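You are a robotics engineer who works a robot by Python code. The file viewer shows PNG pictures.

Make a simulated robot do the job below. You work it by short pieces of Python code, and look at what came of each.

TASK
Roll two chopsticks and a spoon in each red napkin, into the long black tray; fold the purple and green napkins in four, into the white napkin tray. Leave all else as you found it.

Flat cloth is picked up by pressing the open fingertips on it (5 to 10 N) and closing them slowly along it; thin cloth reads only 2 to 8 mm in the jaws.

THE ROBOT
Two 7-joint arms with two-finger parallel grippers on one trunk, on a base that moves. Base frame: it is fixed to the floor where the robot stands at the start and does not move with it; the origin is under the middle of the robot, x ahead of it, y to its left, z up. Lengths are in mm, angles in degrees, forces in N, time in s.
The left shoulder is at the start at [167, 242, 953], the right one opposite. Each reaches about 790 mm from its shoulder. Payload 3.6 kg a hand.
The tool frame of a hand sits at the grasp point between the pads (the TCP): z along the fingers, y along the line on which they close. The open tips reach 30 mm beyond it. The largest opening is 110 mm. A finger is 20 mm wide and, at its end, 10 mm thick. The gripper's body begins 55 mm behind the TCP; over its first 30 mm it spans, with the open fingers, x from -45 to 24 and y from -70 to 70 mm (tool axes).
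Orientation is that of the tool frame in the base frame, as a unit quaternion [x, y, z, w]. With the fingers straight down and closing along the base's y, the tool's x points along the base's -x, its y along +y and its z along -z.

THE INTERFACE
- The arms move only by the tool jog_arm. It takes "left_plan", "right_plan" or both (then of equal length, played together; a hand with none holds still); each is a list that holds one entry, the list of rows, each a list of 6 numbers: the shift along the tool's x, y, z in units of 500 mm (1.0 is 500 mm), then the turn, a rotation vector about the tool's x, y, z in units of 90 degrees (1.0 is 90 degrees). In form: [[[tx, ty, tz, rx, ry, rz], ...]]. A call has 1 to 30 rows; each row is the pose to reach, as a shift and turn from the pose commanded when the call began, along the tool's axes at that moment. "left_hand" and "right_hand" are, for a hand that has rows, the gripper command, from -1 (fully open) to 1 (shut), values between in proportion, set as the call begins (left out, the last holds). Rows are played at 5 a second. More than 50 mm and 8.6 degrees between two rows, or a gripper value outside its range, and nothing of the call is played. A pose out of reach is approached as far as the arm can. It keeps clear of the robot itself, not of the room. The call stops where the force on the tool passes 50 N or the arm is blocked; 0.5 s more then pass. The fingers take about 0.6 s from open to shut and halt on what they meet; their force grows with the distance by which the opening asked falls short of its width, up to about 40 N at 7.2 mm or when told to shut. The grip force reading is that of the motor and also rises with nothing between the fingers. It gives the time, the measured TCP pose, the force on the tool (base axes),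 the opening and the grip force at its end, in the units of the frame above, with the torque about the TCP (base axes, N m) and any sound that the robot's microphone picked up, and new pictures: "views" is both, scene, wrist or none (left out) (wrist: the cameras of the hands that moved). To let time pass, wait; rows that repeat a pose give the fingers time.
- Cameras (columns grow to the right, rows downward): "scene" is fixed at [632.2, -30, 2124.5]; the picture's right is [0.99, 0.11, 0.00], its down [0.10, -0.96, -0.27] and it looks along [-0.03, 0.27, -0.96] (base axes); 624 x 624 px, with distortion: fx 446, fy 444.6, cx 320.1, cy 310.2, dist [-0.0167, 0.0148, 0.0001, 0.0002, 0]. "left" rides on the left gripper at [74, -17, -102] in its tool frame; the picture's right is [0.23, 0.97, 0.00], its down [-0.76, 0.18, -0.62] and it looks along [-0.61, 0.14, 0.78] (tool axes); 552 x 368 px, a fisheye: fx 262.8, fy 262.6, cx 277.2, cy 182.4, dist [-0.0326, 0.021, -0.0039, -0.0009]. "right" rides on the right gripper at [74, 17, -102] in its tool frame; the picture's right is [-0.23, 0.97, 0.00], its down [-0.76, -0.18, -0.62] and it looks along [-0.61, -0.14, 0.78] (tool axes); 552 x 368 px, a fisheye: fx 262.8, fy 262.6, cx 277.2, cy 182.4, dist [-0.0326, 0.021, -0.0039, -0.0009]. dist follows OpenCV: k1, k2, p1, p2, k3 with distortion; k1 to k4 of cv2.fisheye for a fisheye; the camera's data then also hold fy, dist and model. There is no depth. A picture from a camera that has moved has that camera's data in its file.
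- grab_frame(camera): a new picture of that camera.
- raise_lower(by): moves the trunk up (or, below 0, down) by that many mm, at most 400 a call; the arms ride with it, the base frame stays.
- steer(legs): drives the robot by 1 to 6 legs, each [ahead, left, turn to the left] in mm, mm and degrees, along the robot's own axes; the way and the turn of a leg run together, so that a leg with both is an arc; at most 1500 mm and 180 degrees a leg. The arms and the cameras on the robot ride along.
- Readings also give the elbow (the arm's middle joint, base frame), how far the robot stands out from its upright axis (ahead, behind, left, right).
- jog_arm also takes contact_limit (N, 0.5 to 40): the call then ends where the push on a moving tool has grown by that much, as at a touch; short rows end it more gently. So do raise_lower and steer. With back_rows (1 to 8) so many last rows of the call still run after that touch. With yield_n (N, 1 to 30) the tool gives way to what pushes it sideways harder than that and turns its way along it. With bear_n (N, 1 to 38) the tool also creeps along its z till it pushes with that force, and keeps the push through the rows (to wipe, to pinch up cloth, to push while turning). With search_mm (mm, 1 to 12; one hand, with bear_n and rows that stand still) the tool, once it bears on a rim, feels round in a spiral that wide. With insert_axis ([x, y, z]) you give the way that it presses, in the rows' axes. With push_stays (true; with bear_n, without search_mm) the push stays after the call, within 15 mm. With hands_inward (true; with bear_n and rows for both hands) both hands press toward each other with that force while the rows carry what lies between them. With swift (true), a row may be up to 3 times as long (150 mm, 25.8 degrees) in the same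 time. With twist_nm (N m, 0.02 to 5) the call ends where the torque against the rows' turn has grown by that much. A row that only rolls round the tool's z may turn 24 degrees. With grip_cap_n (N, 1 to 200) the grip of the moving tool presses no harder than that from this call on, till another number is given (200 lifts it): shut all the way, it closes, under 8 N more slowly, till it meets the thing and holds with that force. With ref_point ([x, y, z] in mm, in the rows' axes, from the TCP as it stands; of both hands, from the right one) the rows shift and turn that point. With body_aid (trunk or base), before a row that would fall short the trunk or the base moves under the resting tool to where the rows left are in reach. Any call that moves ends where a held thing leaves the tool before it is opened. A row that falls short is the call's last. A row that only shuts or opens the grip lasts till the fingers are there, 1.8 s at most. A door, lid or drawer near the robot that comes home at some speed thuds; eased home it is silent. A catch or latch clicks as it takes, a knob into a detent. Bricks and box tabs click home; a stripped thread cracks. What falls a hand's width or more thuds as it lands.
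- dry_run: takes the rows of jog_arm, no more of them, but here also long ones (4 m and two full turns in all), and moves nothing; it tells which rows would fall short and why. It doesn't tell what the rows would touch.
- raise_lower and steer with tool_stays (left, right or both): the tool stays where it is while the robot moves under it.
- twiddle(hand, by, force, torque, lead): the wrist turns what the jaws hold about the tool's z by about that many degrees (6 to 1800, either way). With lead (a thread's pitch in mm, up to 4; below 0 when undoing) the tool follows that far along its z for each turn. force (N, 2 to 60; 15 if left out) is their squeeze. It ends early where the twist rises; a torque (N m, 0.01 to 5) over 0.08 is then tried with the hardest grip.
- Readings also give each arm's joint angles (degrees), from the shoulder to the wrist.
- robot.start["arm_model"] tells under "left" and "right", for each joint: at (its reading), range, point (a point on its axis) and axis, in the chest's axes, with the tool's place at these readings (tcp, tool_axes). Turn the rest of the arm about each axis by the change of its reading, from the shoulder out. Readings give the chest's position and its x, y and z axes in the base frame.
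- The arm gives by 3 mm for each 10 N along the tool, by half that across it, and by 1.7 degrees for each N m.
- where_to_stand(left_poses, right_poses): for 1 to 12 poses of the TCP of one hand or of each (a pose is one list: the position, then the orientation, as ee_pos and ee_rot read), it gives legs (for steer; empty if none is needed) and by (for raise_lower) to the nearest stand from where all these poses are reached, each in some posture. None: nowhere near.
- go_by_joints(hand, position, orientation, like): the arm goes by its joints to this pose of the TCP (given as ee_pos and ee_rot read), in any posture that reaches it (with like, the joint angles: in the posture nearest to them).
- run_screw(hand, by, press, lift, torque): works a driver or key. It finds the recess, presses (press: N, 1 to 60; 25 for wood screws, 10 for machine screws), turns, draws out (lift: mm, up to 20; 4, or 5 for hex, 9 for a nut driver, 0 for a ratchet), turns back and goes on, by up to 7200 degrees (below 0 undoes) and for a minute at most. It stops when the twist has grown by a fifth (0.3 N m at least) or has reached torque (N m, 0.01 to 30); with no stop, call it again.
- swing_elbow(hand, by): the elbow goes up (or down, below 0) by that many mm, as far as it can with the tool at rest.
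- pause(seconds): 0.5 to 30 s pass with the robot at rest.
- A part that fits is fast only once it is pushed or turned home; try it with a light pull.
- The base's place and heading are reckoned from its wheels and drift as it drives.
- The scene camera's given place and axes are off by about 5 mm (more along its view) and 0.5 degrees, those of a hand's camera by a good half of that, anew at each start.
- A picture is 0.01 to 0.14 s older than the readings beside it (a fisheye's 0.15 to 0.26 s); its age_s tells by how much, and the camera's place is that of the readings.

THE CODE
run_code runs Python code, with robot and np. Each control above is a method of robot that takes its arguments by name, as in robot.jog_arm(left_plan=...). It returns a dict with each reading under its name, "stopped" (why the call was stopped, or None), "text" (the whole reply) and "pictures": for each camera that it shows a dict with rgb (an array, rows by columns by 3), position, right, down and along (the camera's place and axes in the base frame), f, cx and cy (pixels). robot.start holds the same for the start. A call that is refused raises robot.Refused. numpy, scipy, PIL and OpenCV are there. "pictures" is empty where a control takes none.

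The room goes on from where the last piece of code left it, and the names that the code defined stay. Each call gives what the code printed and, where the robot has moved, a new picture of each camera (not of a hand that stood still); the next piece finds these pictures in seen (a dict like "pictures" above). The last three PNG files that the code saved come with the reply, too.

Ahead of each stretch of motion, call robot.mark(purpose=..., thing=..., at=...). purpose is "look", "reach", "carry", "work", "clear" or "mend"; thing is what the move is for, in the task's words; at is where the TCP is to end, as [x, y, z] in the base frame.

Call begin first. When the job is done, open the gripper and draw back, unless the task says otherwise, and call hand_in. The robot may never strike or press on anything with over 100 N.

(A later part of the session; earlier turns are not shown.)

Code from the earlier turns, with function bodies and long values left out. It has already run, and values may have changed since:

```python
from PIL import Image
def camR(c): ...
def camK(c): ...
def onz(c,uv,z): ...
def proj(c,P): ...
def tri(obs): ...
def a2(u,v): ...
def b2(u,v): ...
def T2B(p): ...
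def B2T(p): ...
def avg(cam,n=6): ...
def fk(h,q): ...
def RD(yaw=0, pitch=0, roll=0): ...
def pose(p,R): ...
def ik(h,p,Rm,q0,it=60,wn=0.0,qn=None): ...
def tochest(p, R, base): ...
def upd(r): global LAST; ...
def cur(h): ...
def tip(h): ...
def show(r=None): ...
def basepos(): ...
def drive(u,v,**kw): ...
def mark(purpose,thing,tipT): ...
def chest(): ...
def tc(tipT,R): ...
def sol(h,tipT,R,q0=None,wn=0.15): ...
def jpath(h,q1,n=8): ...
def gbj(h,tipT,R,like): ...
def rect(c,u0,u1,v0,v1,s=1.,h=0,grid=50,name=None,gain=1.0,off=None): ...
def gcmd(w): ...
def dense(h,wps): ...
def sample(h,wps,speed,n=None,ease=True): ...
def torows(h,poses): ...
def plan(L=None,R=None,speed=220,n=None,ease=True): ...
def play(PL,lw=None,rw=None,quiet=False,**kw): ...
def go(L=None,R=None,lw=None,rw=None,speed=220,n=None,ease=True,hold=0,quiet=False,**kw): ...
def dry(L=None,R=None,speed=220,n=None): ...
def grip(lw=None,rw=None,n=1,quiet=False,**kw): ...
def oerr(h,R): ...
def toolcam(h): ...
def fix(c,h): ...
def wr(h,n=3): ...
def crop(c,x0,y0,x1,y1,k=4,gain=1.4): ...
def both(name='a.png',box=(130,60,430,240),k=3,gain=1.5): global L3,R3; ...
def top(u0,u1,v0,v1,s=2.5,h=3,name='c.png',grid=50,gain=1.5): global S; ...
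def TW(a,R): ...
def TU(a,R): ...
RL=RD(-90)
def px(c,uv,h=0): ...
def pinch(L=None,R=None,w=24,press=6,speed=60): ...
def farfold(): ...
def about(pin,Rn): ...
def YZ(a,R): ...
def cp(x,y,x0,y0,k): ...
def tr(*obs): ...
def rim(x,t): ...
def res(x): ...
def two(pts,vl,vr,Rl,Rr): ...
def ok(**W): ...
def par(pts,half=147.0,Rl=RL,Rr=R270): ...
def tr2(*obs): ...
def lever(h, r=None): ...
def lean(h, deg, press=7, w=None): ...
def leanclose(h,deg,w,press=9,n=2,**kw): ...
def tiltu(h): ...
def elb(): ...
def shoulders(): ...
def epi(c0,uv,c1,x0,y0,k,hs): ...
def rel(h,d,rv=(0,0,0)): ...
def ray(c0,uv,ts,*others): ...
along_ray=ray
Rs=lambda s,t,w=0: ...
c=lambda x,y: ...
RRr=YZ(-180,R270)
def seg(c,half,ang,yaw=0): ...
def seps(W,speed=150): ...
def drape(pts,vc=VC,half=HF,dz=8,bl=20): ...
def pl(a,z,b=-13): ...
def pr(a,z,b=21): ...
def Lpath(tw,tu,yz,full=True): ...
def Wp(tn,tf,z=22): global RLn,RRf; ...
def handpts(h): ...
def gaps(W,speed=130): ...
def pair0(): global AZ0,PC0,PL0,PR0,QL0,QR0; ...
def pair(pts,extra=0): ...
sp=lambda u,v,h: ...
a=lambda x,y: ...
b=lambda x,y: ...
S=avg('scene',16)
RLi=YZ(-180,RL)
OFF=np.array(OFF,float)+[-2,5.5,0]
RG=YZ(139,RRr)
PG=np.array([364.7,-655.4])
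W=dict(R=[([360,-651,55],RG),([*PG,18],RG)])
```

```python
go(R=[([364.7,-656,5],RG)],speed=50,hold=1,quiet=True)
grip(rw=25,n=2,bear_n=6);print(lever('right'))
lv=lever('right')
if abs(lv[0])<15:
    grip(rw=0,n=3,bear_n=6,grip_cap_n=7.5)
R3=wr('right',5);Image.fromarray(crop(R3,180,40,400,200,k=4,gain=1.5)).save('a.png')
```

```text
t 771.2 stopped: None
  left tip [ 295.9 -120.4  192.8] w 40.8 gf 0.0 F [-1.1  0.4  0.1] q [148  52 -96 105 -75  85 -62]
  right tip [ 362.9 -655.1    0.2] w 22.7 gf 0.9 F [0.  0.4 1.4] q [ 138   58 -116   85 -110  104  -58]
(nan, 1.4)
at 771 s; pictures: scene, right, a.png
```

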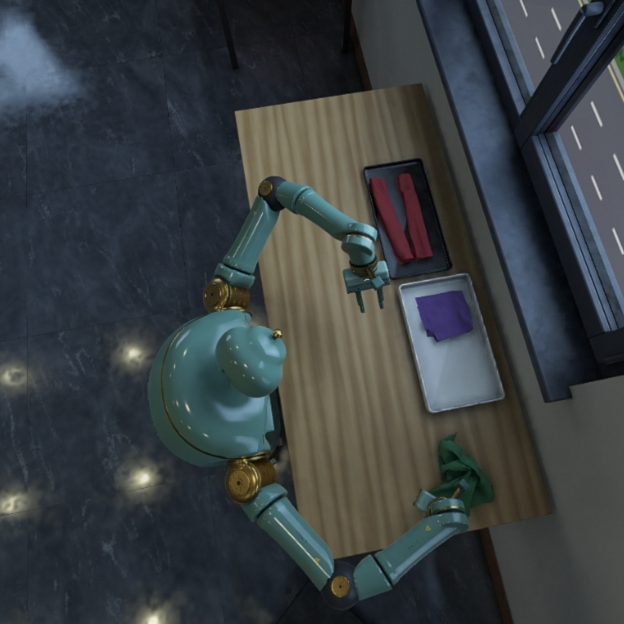

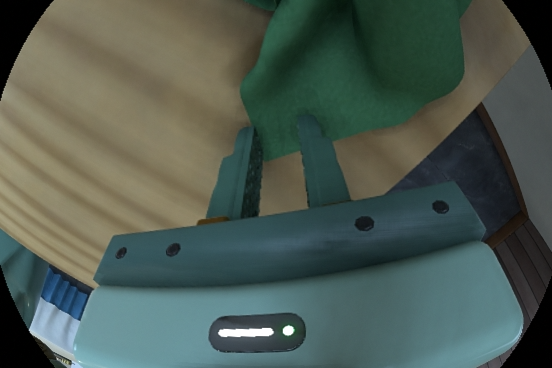

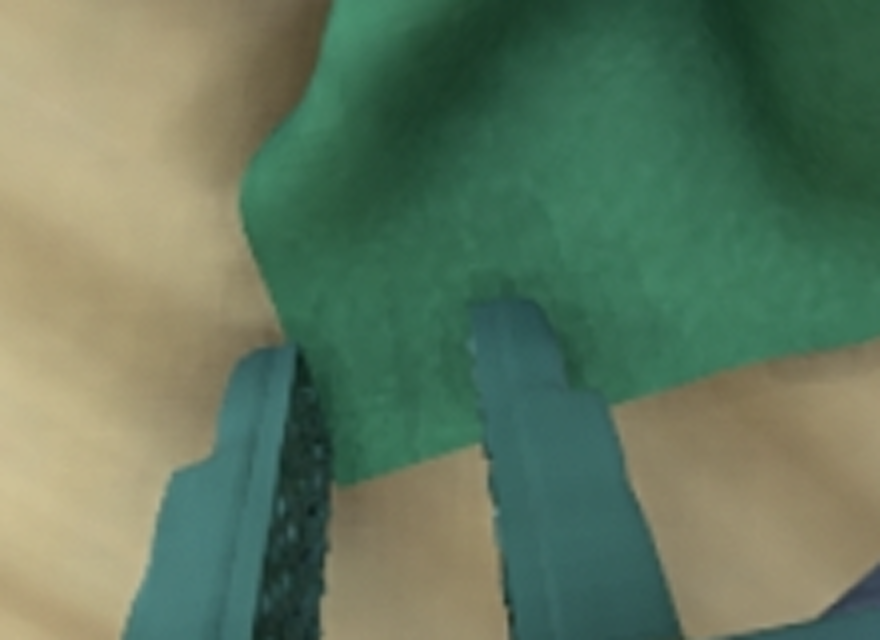

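```python
p=tip('right');n_=np.array([0.777,-0.629,0])
go(R=[(p+[0,0,9],RG),(p+5*n_+[0,0,9],RG),(p+5*n_+[0,0,3],RG)],rw=26,speed=40,hold=2,quiet=True)
a_={'right_plan':[[[0.]*6]*4],'bear_n':6}
upd(robot.jog_arm(**a_));show();lv=lever('right');print(lv)
R3=wr('right',5);Image.fromarray(crop(R3,180,40,400,200,k=4,gain=1.5)).save('a.png')
```

```text
t 773.5 stopped: None
  left tip [ 295.8 -120.3  192.8] w 40.8 gf 0.0 F [-0.2 -0.3  0.7] q [148  52 -96 105 -75  85 -62]
  right tip [ 366.4 -659.5    1.6] w 25.6 gf 0.0 F [-0.2 -0.8  5.9] q [ 138   58 -116   83 -110  104  -59]
(3.4, 5.9)
at 774 s; pictures: scene, right, a.png
```

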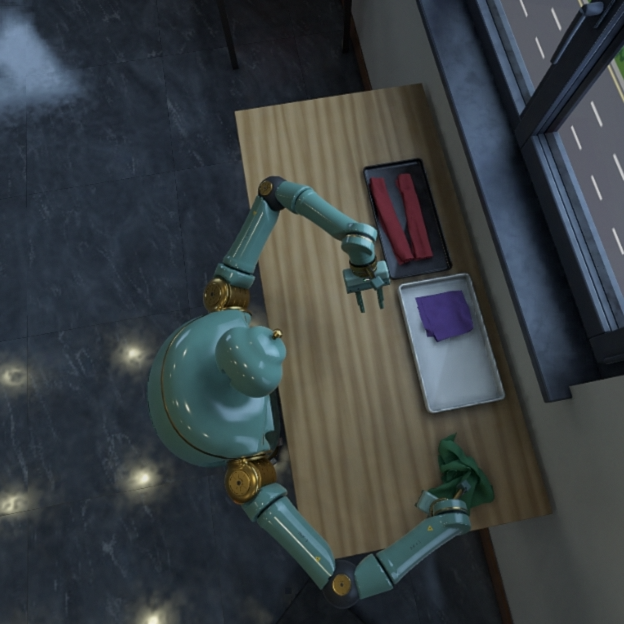

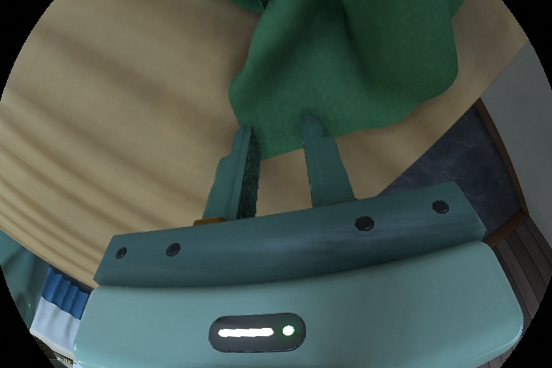

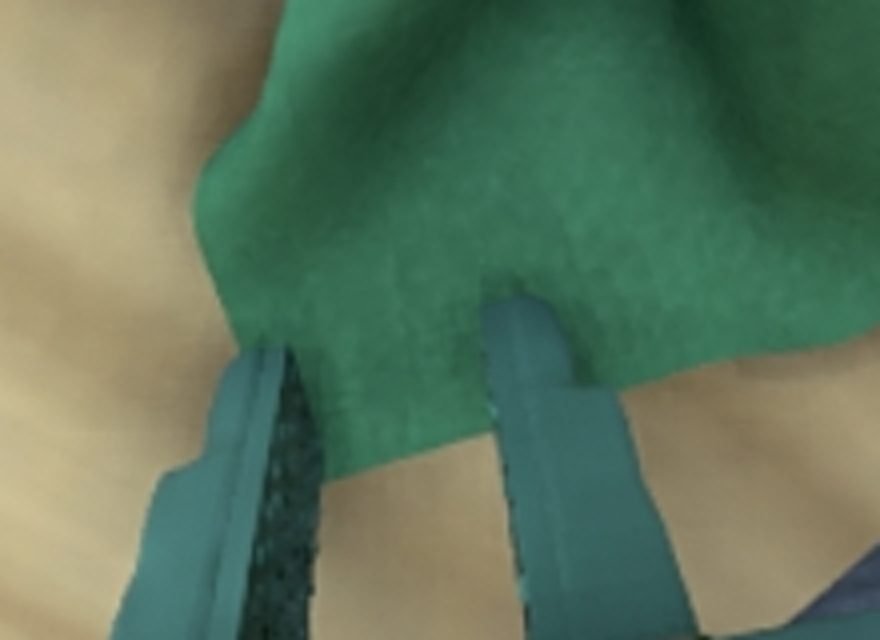

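```python
grip(rw=0,n=3,bear_n=6,grip_cap_n=7.5)
R3=wr('right',5);Image.fromarray(crop(R3,180,40,400,200,k=4,gain=1.5)).save('a.png')
```

```text
t 776.0 stopped: None
  left tip [ 295.8 -120.   193. ] w 40.8 gf 0.1 F [-0.4 -0.5  0.4] q [148  52 -96 105 -75  85 -62]
  right tip [ 366.8 -659.     1.6] w 0.0 gf 31.3 F [ 2.  -0.2  7.9] q [ 138   57 -116   83 -110  104  -59]
at 776 s; pictures: scene, right, a.png
```

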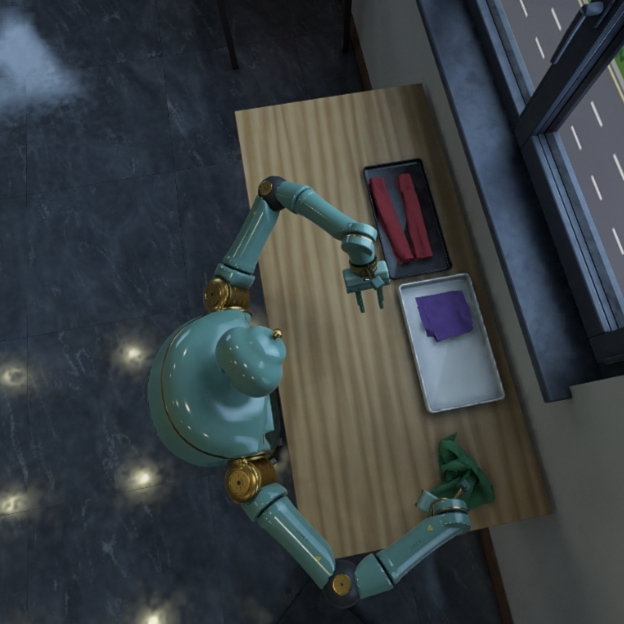

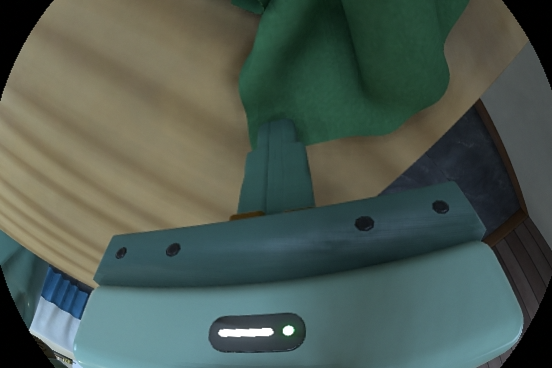

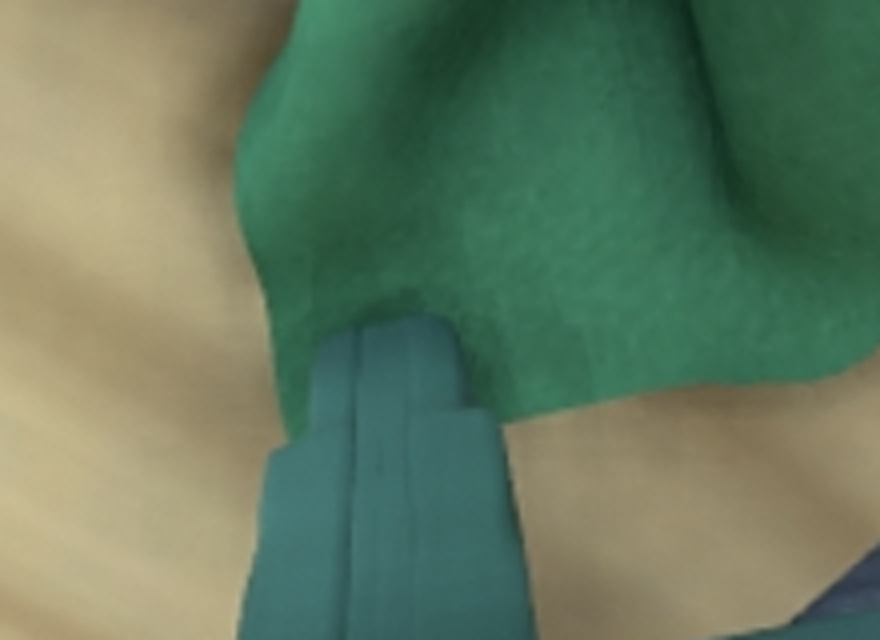

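```python
p=tip('right');mark('mend','green napkin',p+20*n_+[0,0,16])
go(R=[(p+[0,0,15],RG)],speed=80,quiet=True)
go(R=[(p+20*n_+[2,2.5,18],RG)],rw=60,n=3,hold=1)
R3=wr('right',5);rect(R3,320,440,-730,-600,7,h=2,name='b.png',grid=10,gain=1.5)
```

```text
t 778.5 stopped: None
  left tip [ 296.1 -120.4  192.8] w 40.8 gf 0.1 F [-1.   0.4 -1. ] q [148  52 -96 105 -75  85 -62]
  right tip [ 385.2 -667.3   20.3] w 60.1 gf 0.1 F [ 0.5 -0.4  0.3] q [ 139   54 -116   75 -109  107  -65]
at 779 s; pictures: scene, right, b.png
```

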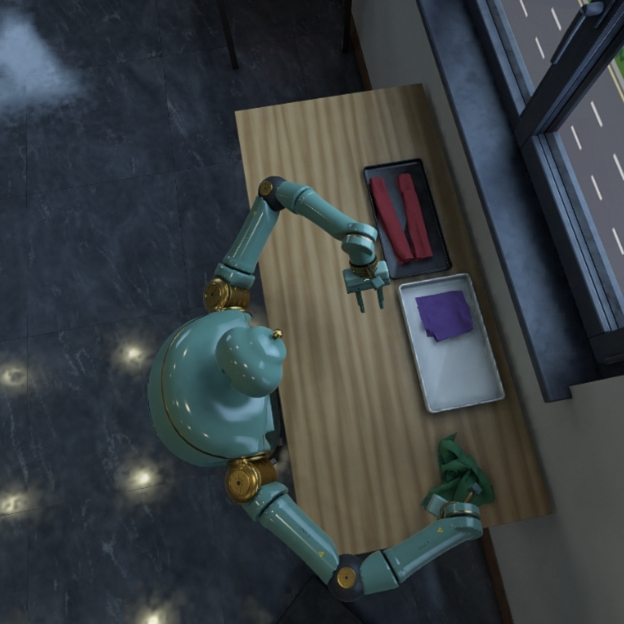

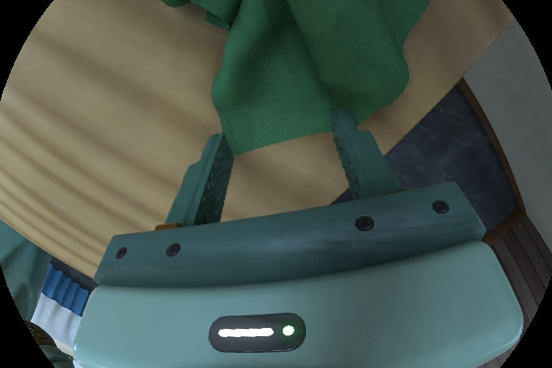

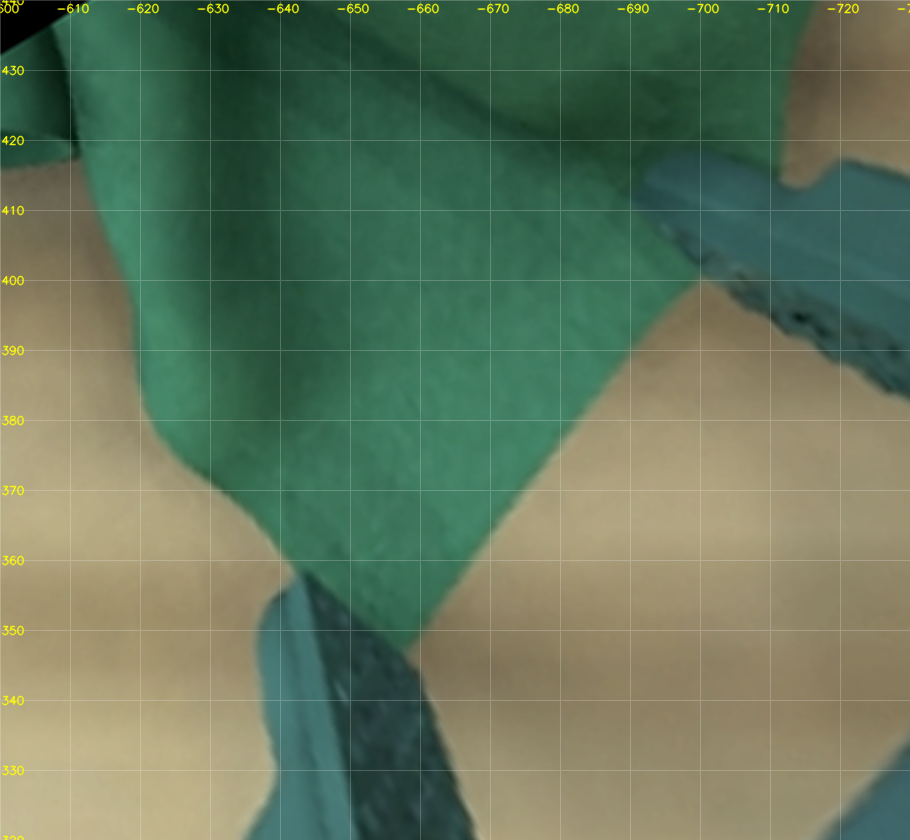

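```python
mark('reach','green napkin',[384,-667,2])
go(R=[([384,-667,4],RG)],speed=50,hold=1,quiet=True)
upd(robot.jog_arm(right_plan=[[[0.]*6]*4],bear_n=7));show();lv=lever('right');print(lv)
R3=wr('right',3);im1=crop(R3,160,40,420,200,k=3,gain=1.5)
if abs(lv[0])<28:
    grip(rw=42,n=2,bear_n=7,grip_cap_n=7.5);print(lever('right'))
R3=wr('right',5);Image.fromarray(np.vstack([im1,crop(R3,160,40,420,200,k=3,gain=1.5)])).save('a.png')
```

```text
t 780.4 stopped: None
  left tip [ 295.4 -119.7  191.9] w 40.8 gf 0.1 F [0.1 0.4 0. ] q [148  52 -96 105 -75  85 -62]
  right tip [ 383.8 -667.2    0.8] w 60.1 gf 0.0 F [-1.  -1.3  8.1] q [ 136   55 -115   77 -109  104  -63]
(-13.2, 8.1)
t 782.9 stopped: None
  left tip [ 295.5 -119.7  192.1] w 40.8 gf 0.0 F [ 0.5 -1.4  0.2] q [148  52 -96 105 -75  85 -62]
  right tip [ 383.6 -667.1    0.8] w 42.2 gf 0.0 F [-0.9 -0.6  5.9] q [ 136   55 -115   77 -109  104  -63]
(-9.5, 5.9)
at 783 s; pictures: scene, right, a.png
```

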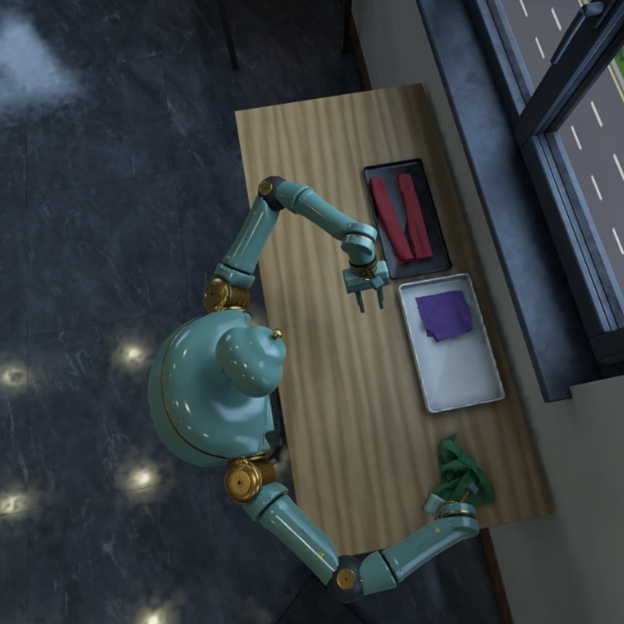

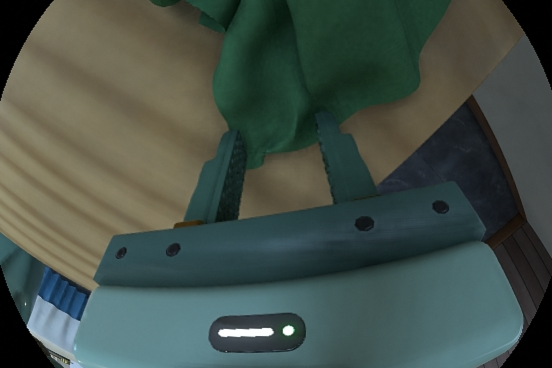

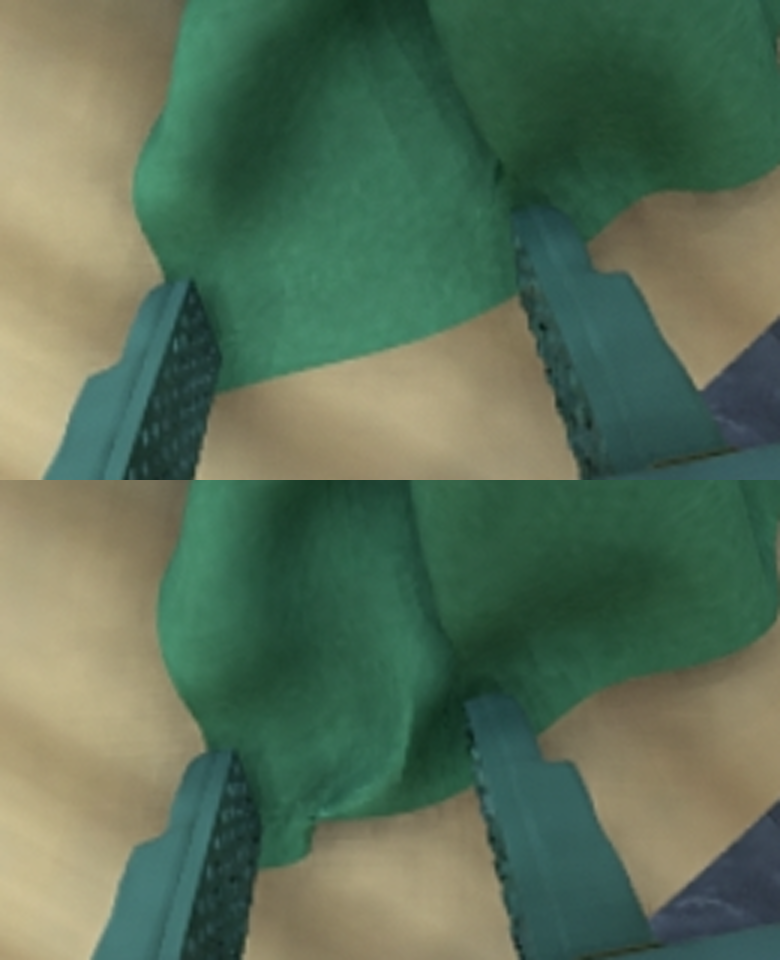

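```python
grip(rw=0,n=3,bear_n=6,grip_cap_n=7.5)
R3=wr('right',5);Image.fromarray(crop(R3,180,40,400,200,k=4,gain=1.6)).save('a.png')
```

```text
t 786.1 stopped: None
  left tip [ 295.5 -119.6  192. ] w 40.8 gf 0.1 F [-0.8 -1.3  0.4] q [148  52 -96 105 -75  85 -62]
  right tip [ 383.6 -667.3    0.9] w 2.4 gf 15.2 F [ 0.3 -0.1  6.3] q [ 136   55 -115   77 -109  104  -63]
at 786 s; pictures: scene, right, a.png
```

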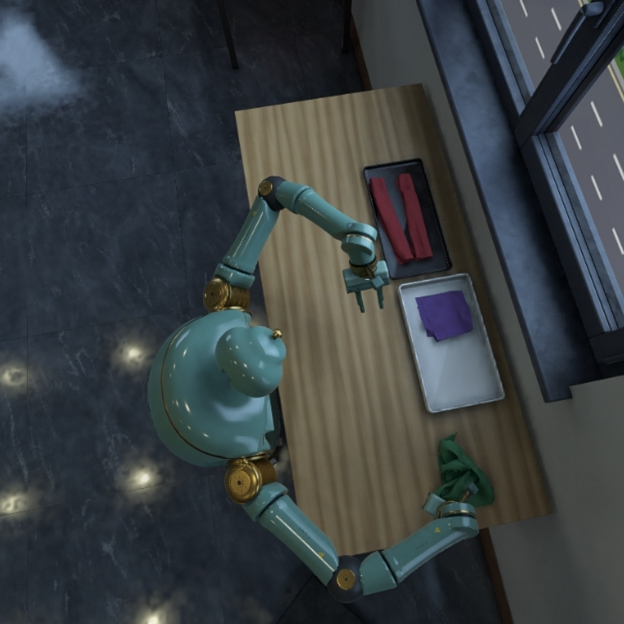

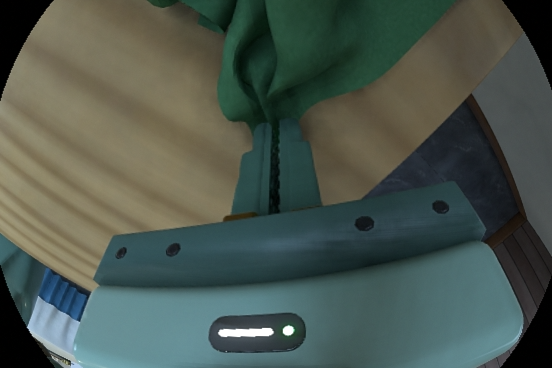

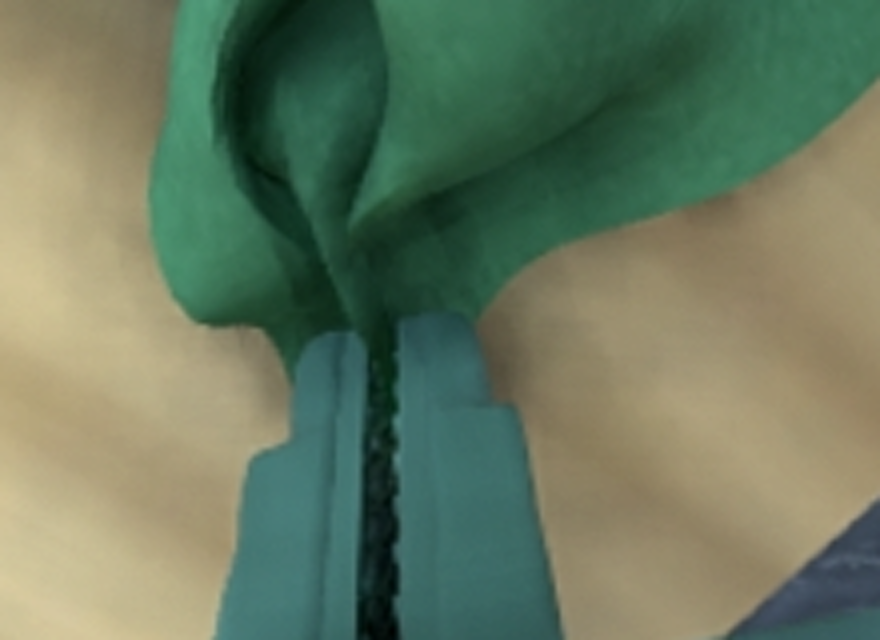

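```python
mark('carry','green napkin',[330,-580,240])
W=dict(R=[([380,-655,110],TW(4,RG)),([330,-580,240],TW(16,RG))])
if ok(**W):
    go(**W,speed=160,quiet=True)
    mark('carry','green napkin',[330,-580,440])
    r=upd(robot.raise_lower(by=200));show(r);print(elb())
    W=dict(R=[([255,-400,470],TW(14,RG))],L=[([240,-130,330],YZ(12,TU(-60,RLi))),([185,-160,270],YZ(20,TU(-84,RLi)))])
    mark('carry','green napkin',[255,-400,470])
    if ok(**W):
        go(**W,speed=150,hold=2);print(elb())
        robot.pause(seconds=1.5)
        L3=wr('left',5);R3=wr('right',4);S=avg('scene',8)
        Image.fromarray(crop(L3,150,0,420,240,k=4,gain=1.7)).save('a.png')
        Image.fromarray(crop(R3,130,0,400,200,k=3,gain=1.5)).save('b.png')
```

```text
8 every row is in reach
t 791.6 stopped: None
  left tip [ 298.1 -120.1  391.2] w 40.8 gf 0.1 F [-0.8 -0.1 -0.3] q [118  41 -81  83 -90  98 -75]
  right tip [ 330.7 -580.8  436.1] w 2.2 gf 15.3 F [ 0.2 -0.1 -0.2] q [ 140   41 -106   68 -115  120  -64]
[array([ 63., 177., 460.]), array([  24., -680.,  533.])]
8 every row is in reach
t 794.2 stopped: None
  left tip [ 184.  -159.2  271.4] w 40.8 gf 0.1 F [ 0.3  0.6 -0.4] q [ 55  69 -57 131 -54  18 -63]
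  right tip [ 254.9 -399.1  471.8] w 2.2 gf 15.9 F [ 0.4 -0.1 -1.1] q [ 143   27  -97   80 -110  127  -40]
[array([-73., 273., 296.]), array([  40., -610.,  574.])]
at 796 s; pictures: scene, right, left, a.png, b.png
```

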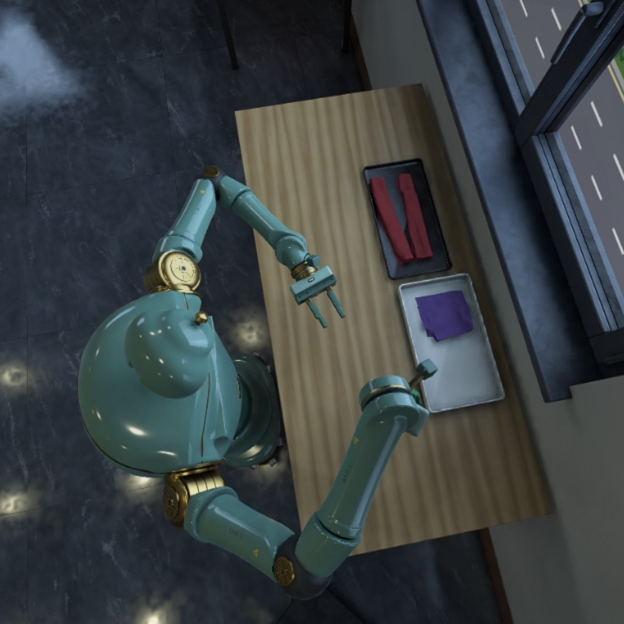

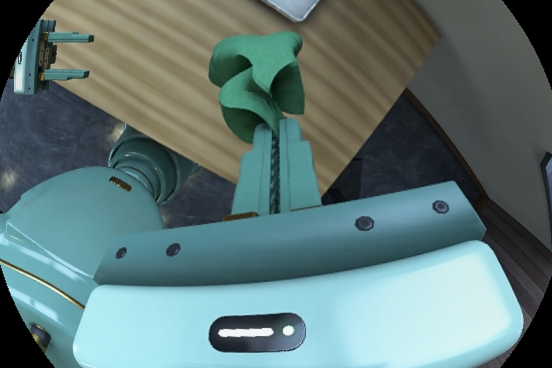

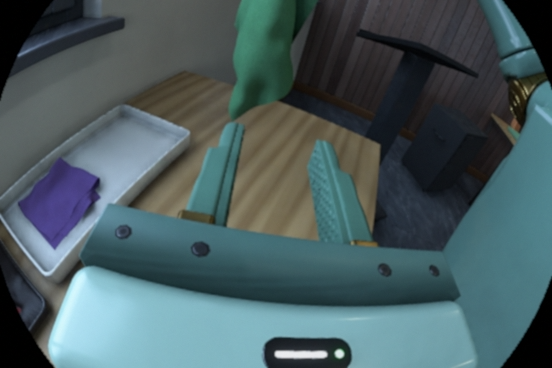

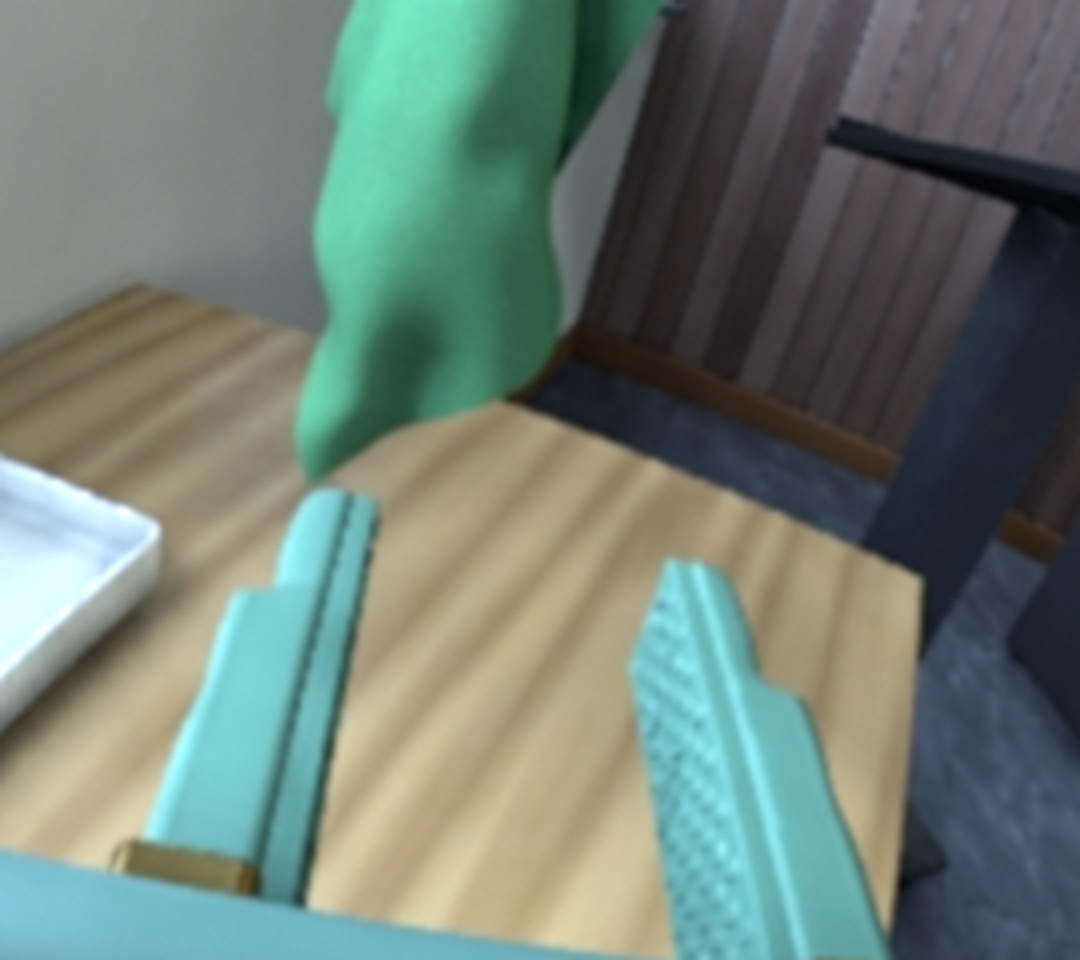

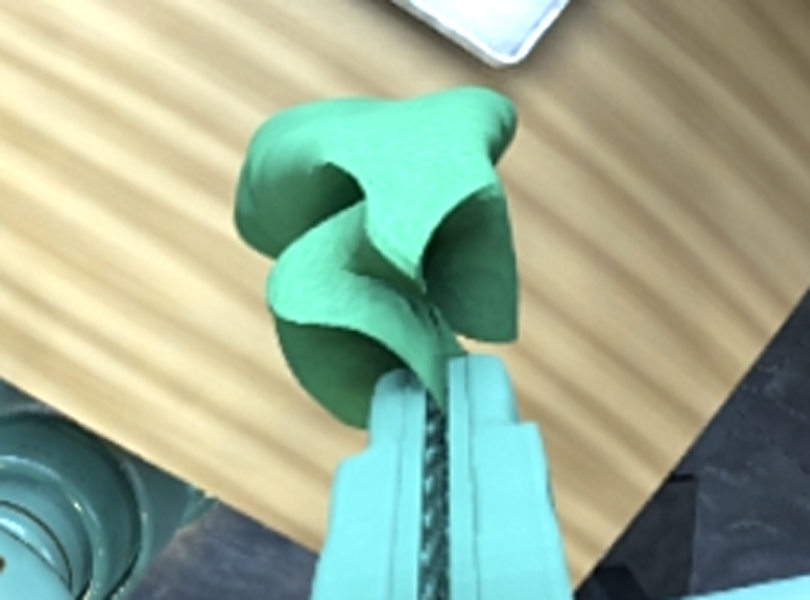

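```python
a=lambda x,y:(L3,cp(x,y,150,0,4));b=lambda x,y:(R3,cp(x,y,130,0,3))
print('Lcam',B2T(L3['position'])+OFF,'Rcam',B2T(R3['position'])+OFF)
for nm,p_ in [('bottom',(315,482)),('heel',(555,330)),('nub',(330,100)),('top right',(660,5))]:
    print(nm);along_ray(*a(*p_),range(340,480,25),(R3,130,0,3))
for nm,p_ in [('corner',(517,340)),('left lobe',(365,428)),('l2',(240,225)),('r',(505,100))]:
    print(nm);along_ray(*b(*p_),range(280,520,40),(L3,150,0,4))
R3=wr('right',10);Image.fromarray(crop(R3,195,20,320,155,k=8,gain=1.5)).save('b.png')
```

```text
Lcam [158.6 -41.2 361. ] Rcam [ 280.7 -357.6  616.9]
bottom
   340 [ 285. -299.  179.] [array([249., 120.])]
   365 [ 294. -318.  166.] [array([290., 124.])]
   390 [ 303. -337.  153.] [array([328., 129.])]
   415 [ 312. -356.  139.] [array([364., 134.])]
   440 [ 322. -375.  126.] [array([398., 140.])]
   465 [ 331. -394.  113.] [array([430., 146.])]
heel
   340 [ 233. -348.  236.] [array([264., 252.])]
   365 [ 239. -371.  227.] [array([310., 264.])]
   390 [ 244. -394.  217.] [array([355., 276.])]
   415 [ 250. -416.  208.] [array([396., 288.])]
   440 [ 255. -439.  199.] [array([436., 300.])]
   465 [ 261. -461.  190.] [array([473., 311.])]
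nub
   340 [ 318. -334.  294.] [array([338.,  74.])]
   365 [ 330. -355.  289.] [array([399.,  80.])]
   390 [ 341. -377.  284.] [array([458.,  88.])]
   415 [ 353. -399.  279.] [array([513.,  97.])]
   440 [ 365. -420.  274.] [array([565., 107.])]
   465 [ 376. -442.  269.] [array([614., 118.])]
top right
   340 [ 235. -372.  345.] [array([298., 311.])]
   365 [ 241. -396.  344.] [array([365., 332.])]
   390 [ 246. -421.  343.] [array([431., 355.])]
   415 [ 252. -445.  342.] [array([494., 377.])]
   440 [ 258. -469.  341.] [array([553., 398.])]
   465 [ 263. -494.  340.] [array([608., 420.])]
corner
   280 [ 268. -442.  350.] [array([622., -26.])]
   320 [ 267. -454.  312.] [array([610.,  65.])]
   360 [ 265. -466.  274.] [array([598., 149.])]
   400 [ 263. -478.  236.] [array([588., 226.])]
   440 [ 261. -490.  198.] [array([578., 298.])]
   480 [ 260. -502.  160.] [array([569., 363.])]
left lobe
   280 [ 213. -415.  351.] [array([757.,  13.])]
   320 [ 203. -423.  313.] [array([756., 118.])]
   360 [ 193. -431.  275.] [array([753., 217.])]
   400 [ 184. -439.  238.] [array([749., 310.])]
   440 [ 174. -447.  200.] [array([745., 395.])]
   480 [ 164. -455.  162.] [array([740., 472.])]
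l2
   280 [ 250. -339.  339.] [array([577.,   9.])]
   320 [ 245. -336.  300.] [array([555., 139.])]
   360 [ 241. -333.  260.] [array([534., 265.])]
   400 [ 237. -331.  220.] [array([515., 386.])]
   440 [ 232. -328.  181.] [array([497., 499.])]
   480 [ 228. -325.  141.] [array([482., 601.])]
r
   280 [ 336. -389.  344.] [array([390., -55.])]
   320 [ 344. -394.  305.] [array([356.,  41.])]
   360 [ 352. -398.  266.] [array([326., 131.])]
   400 [ 360. -403.  228.] [array([300., 216.])]
   440 [ 368. -407.  189.] [array([278., 294.])]
   480 [ 376. -412.  150.] [array([258., 365.])]
at 797 s; pictures: b.png
```

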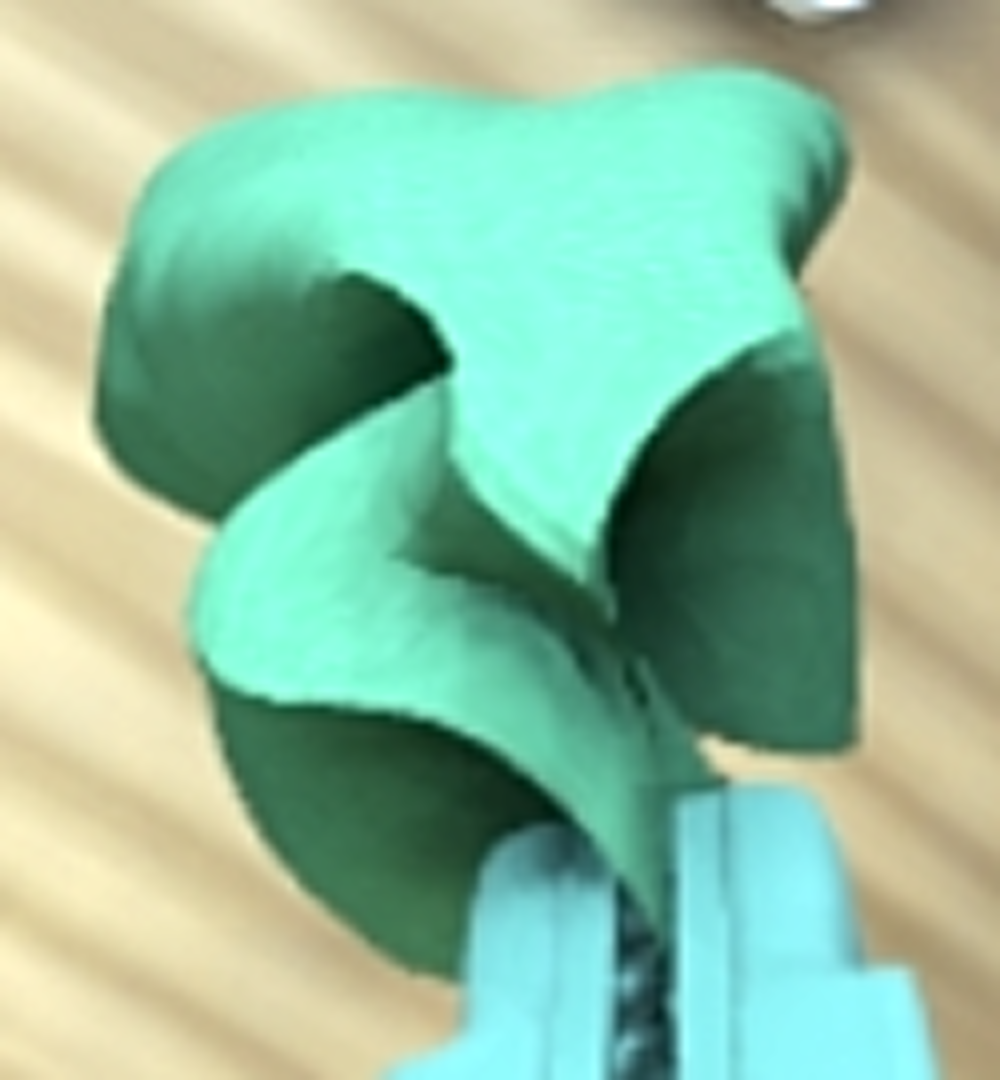

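```python
La=L3
mark('look','green napkin',[185,-175,365])
W=dict(L=[([185,-175,365],YZ(18,TU(-106,RLi)))])
if ok(**W):
    go(**W,lw=90,speed=150,hold=2);print(elb())
    L3=wr('left',8)
    Image.fromarray(crop(L3,190,0,380,240,k=4,gain=1.7)).save('a.png')
```

```text
4 every row is in reach
t 797.9 stopped: None
  left tip [ 183.6 -174.5  364. ] w 89.5 gf 0.1 F [-0.  -0.5  0.6] q [ 38  54 -32 130 -40  20 -80]
  right tip [ 254.7 -399.2  472.1] w 2.2 gf 15.4 F [-0.8 -1.   0.3] q [ 143   27  -97   80 -110  127  -40]
[array([-64., 232., 215.]), array([  40., -610.,  574.])]
at 798 s; pictures: scene, left, a.png
```

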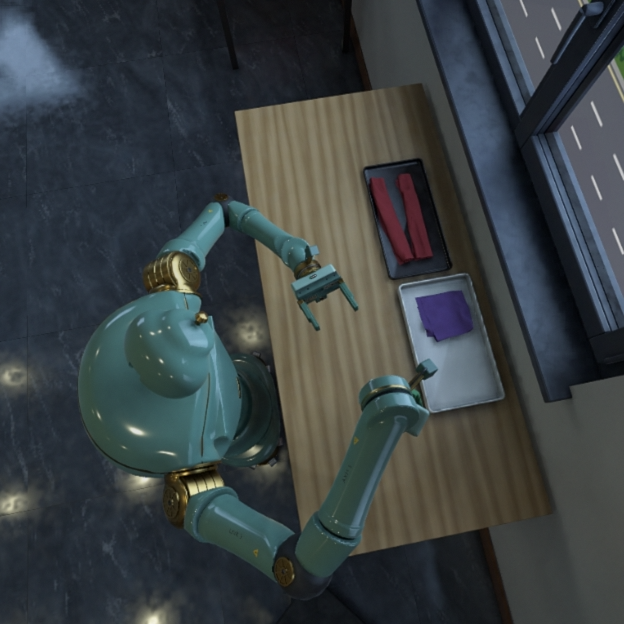

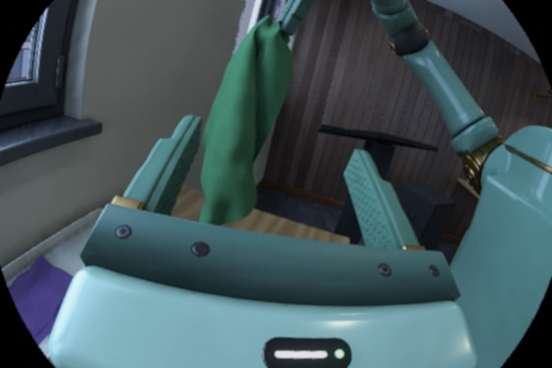

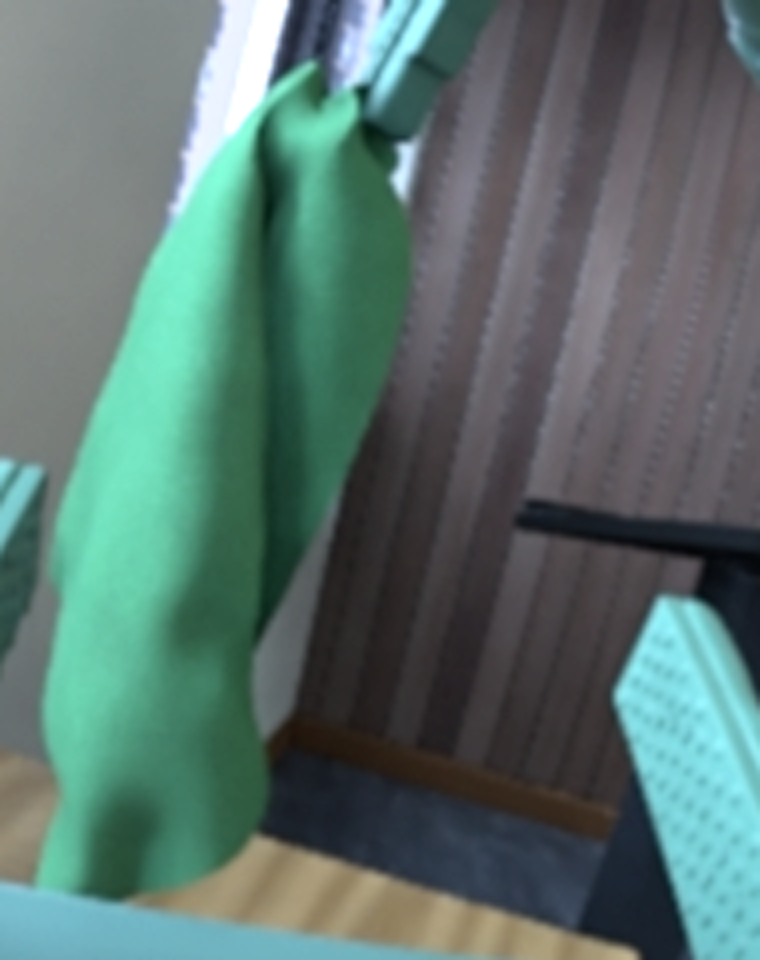

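```python
Rg=lambda s,tw=14,tu=0: TW(tw,TU(tu,YZ(139-s,RRr)))
mark('carry','green napkin',[265,-390,470])
W=dict(R=[([258,-396,470],Rg(50)),([262,-393,470],Rg(100)),([265,-390,470],Rg(145))],L=[([175,-180,300],YZ(22,TU(-95,RLi)))])
if ok(**W):
    go(**W,lw=70,speed=150,hold=2);print(elb())
    robot.pause(seconds=1.5)
    L3=wr('left',8);R3=wr('right',6);S=avg('scene',8)
    Image.fromarray(crop(L3,190,0,380,240,k=4,gain=1.9)).save('a.png')
    Image.fromarray(crop(R3,180,0,360,170,k=5,gain=1.5)).save('b.png')
```

```text
20 every row is in reach
t 802.6 stopped: None
  left tip [ 176.  -181.4  298.8] w 70.0 gf 0.0 F [-0.2 -0.2 -0.1] q [ 43  63 -47 134 -45  10 -72]
  right tip [ 265.8 -389.6  470.8] w 2.2 gf 15.4 F [ 0.1 -1.1 -0.3] q [ 133   25  -82   77 -131  141   97]
[array([-72., 260., 250.]), array([  70., -598.,  543.])]
at 805 s; pictures: scene, right, left, a.png, b.png
```

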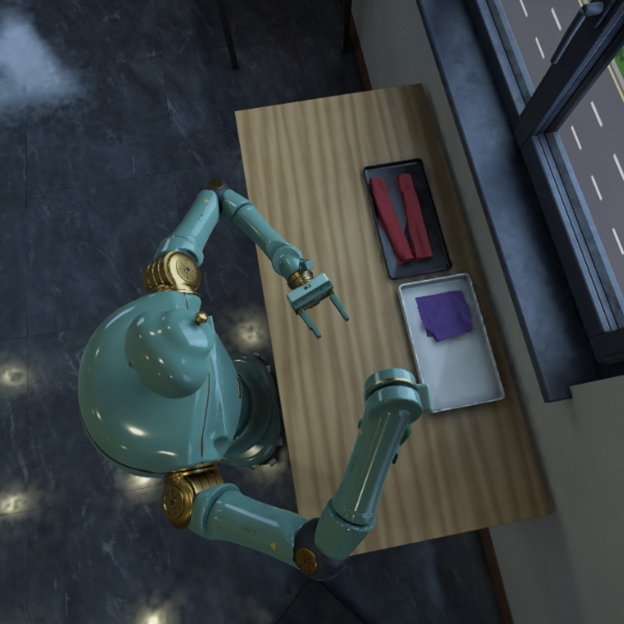

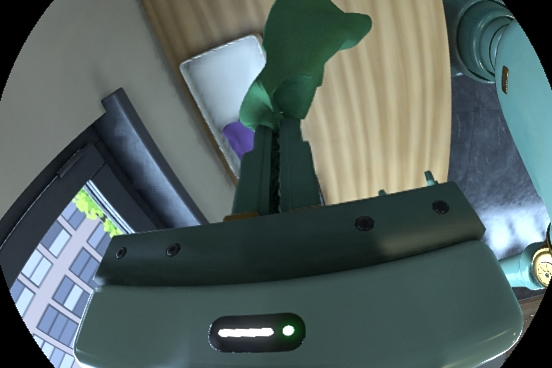

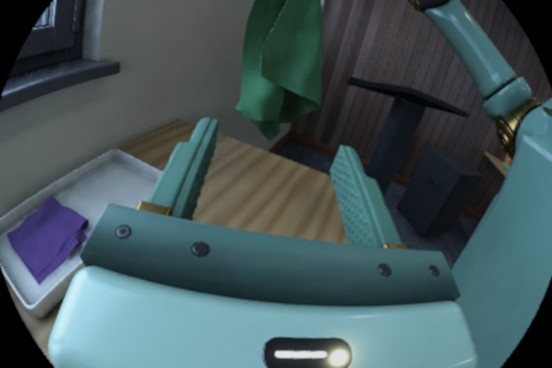

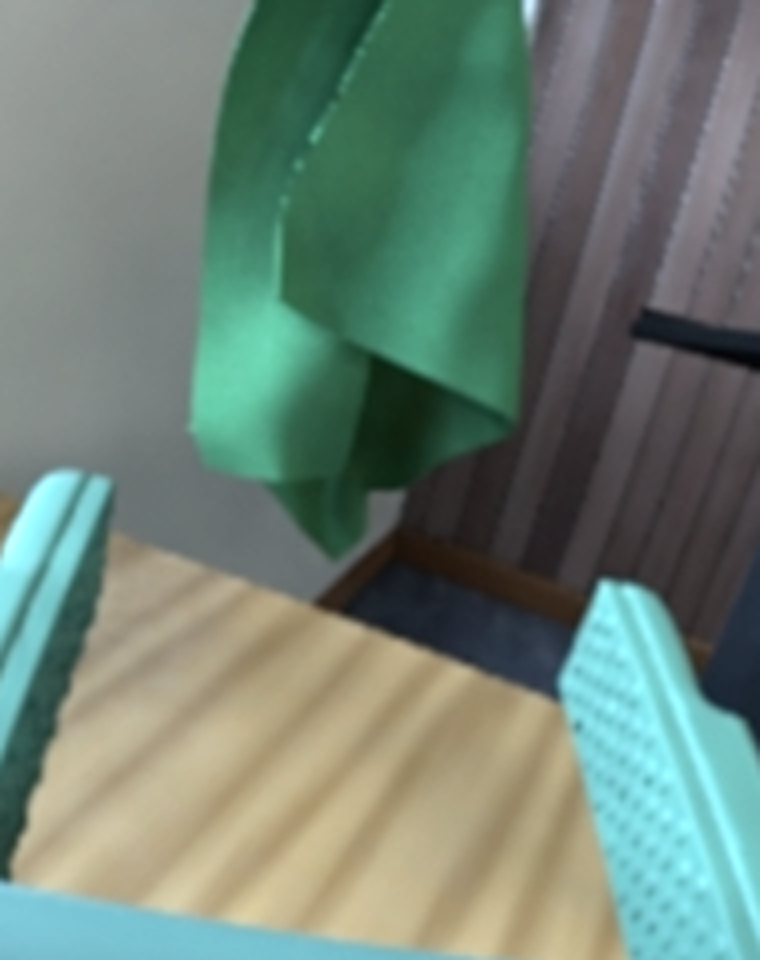

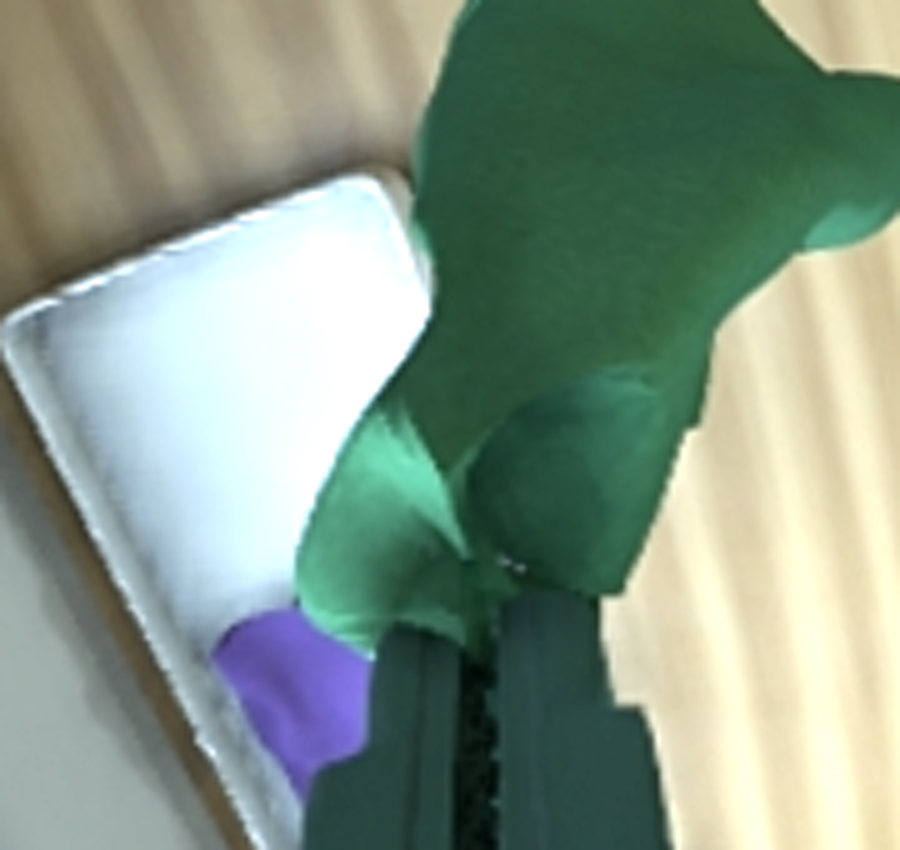

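```python
a=lambda x,y:(L3,cp(x,y,190,0,4));b=lambda x,y:(R3,cp(x,y,180,0,5))
for nm,p_ in [('H',(282,298)),('Hfold',(515,432)),('J',(340,478)),('notch',(190,430)),('bottom',(338,560)),('edge',(283,200))]:
    print(nm);along_ray(*a(*p_),range(280,420,20),(R3,180,0,5))
L3=wr('left',14);Image.fromarray(crop(L3,228,30,332,148,k=8,gain=2.4)).save('a.png')
R3=wr('right',10);Image.fromarray(crop(R3,220,0,390,150,k=6,gain=2.0)).save('b.png')
```

```text
H
   280 [ 245. -304.  314.] [array([825., 623.])]
   300 [ 253. -322.  310.] [array([780., 556.])]
   320 [ 260. -341.  307.] [array([733., 488.])]
   340 [ 268. -359.  303.] [array([684., 419.])]
   360 [ 275. -377.  300.] [array([634., 351.])]
   380 [ 283. -395.  296.] [array([584., 284.])]
   400 [ 290. -414.  293.] [array([532., 218.])]
Hfold
   280 [ 179. -318.  295.] [array([1074.,  506.])]
   300 [ 182. -337.  290.] [array([1051.,  428.])]
   320 [ 184. -356.  285.] [array([1026.,  350.])]
   340 [ 187. -375.  280.] [array([998., 272.])]
   360 [ 190. -395.  275.] [array([969., 194.])]
   380 [ 192. -414.  270.] [array([939., 118.])]
   400 [ 195. -433.  266.] [array([907.,  43.])]
J
   280 [ 218. -302.  272.] [array([929., 540.])]
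   300 [ 223. -320.  265.] [array([896., 473.])]
   320 [ 228. -338.  258.] [array([862., 406.])]
   340 [ 234. -356.  252.] [array([828., 340.])]
   360 [ 239. -375.  245.] [array([792., 275.])]
   380 [ 245. -393.  239.] [array([756., 212.])]
   400 [ 250. -411.  232.] [array([719., 151.])]
notch
   280 [ 257. -289.  276.] [array([798., 610.])]
   300 [ 265. -306.  270.] [array([757., 550.])]
   320 [ 273. -323.  264.] [array([714., 491.])]
   340 [ 281. -340.  257.] [array([672., 433.])]
   360 [ 290. -357.  251.] [array([628., 375.])]
   380 [ 298. -374.  245.] [array([585., 319.])]
   400 [ 306. -391.  239.] [array([543., 266.])]
bottom
   280 [ 211. -296.  252.] [array([952., 526.])]
   300 [ 216. -314.  244.] [array([922., 461.])]
   320 [ 221. -331.  236.] [array([892., 398.])]
   340 [ 226. -349.  228.] [array([862., 335.])]
   360 [ 231. -367.  220.] [array([830., 274.])]
   380 [ 236. -384.  212.] [array([799., 215.])]
   400 [ 241. -402.  204.] [array([767., 158.])]
edge
   280 [ 252. -305.  340.] [array([795., 678.])]
   300 [ 260. -324.  338.] [array([744., 611.])]
   320 [ 267. -342.  336.] [array([690., 541.])]
   340 [ 275. -360.  335.] [array([634., 470.])]
   360 [ 283. -378.  333.] [array([575., 399.])]
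   380 [ 291. -397.  331.] [array([516., 328.])]
   400 [ 299. -415.  329.] [array([455., 259.])]
at 805 s; pictures: a.png, b.png
```

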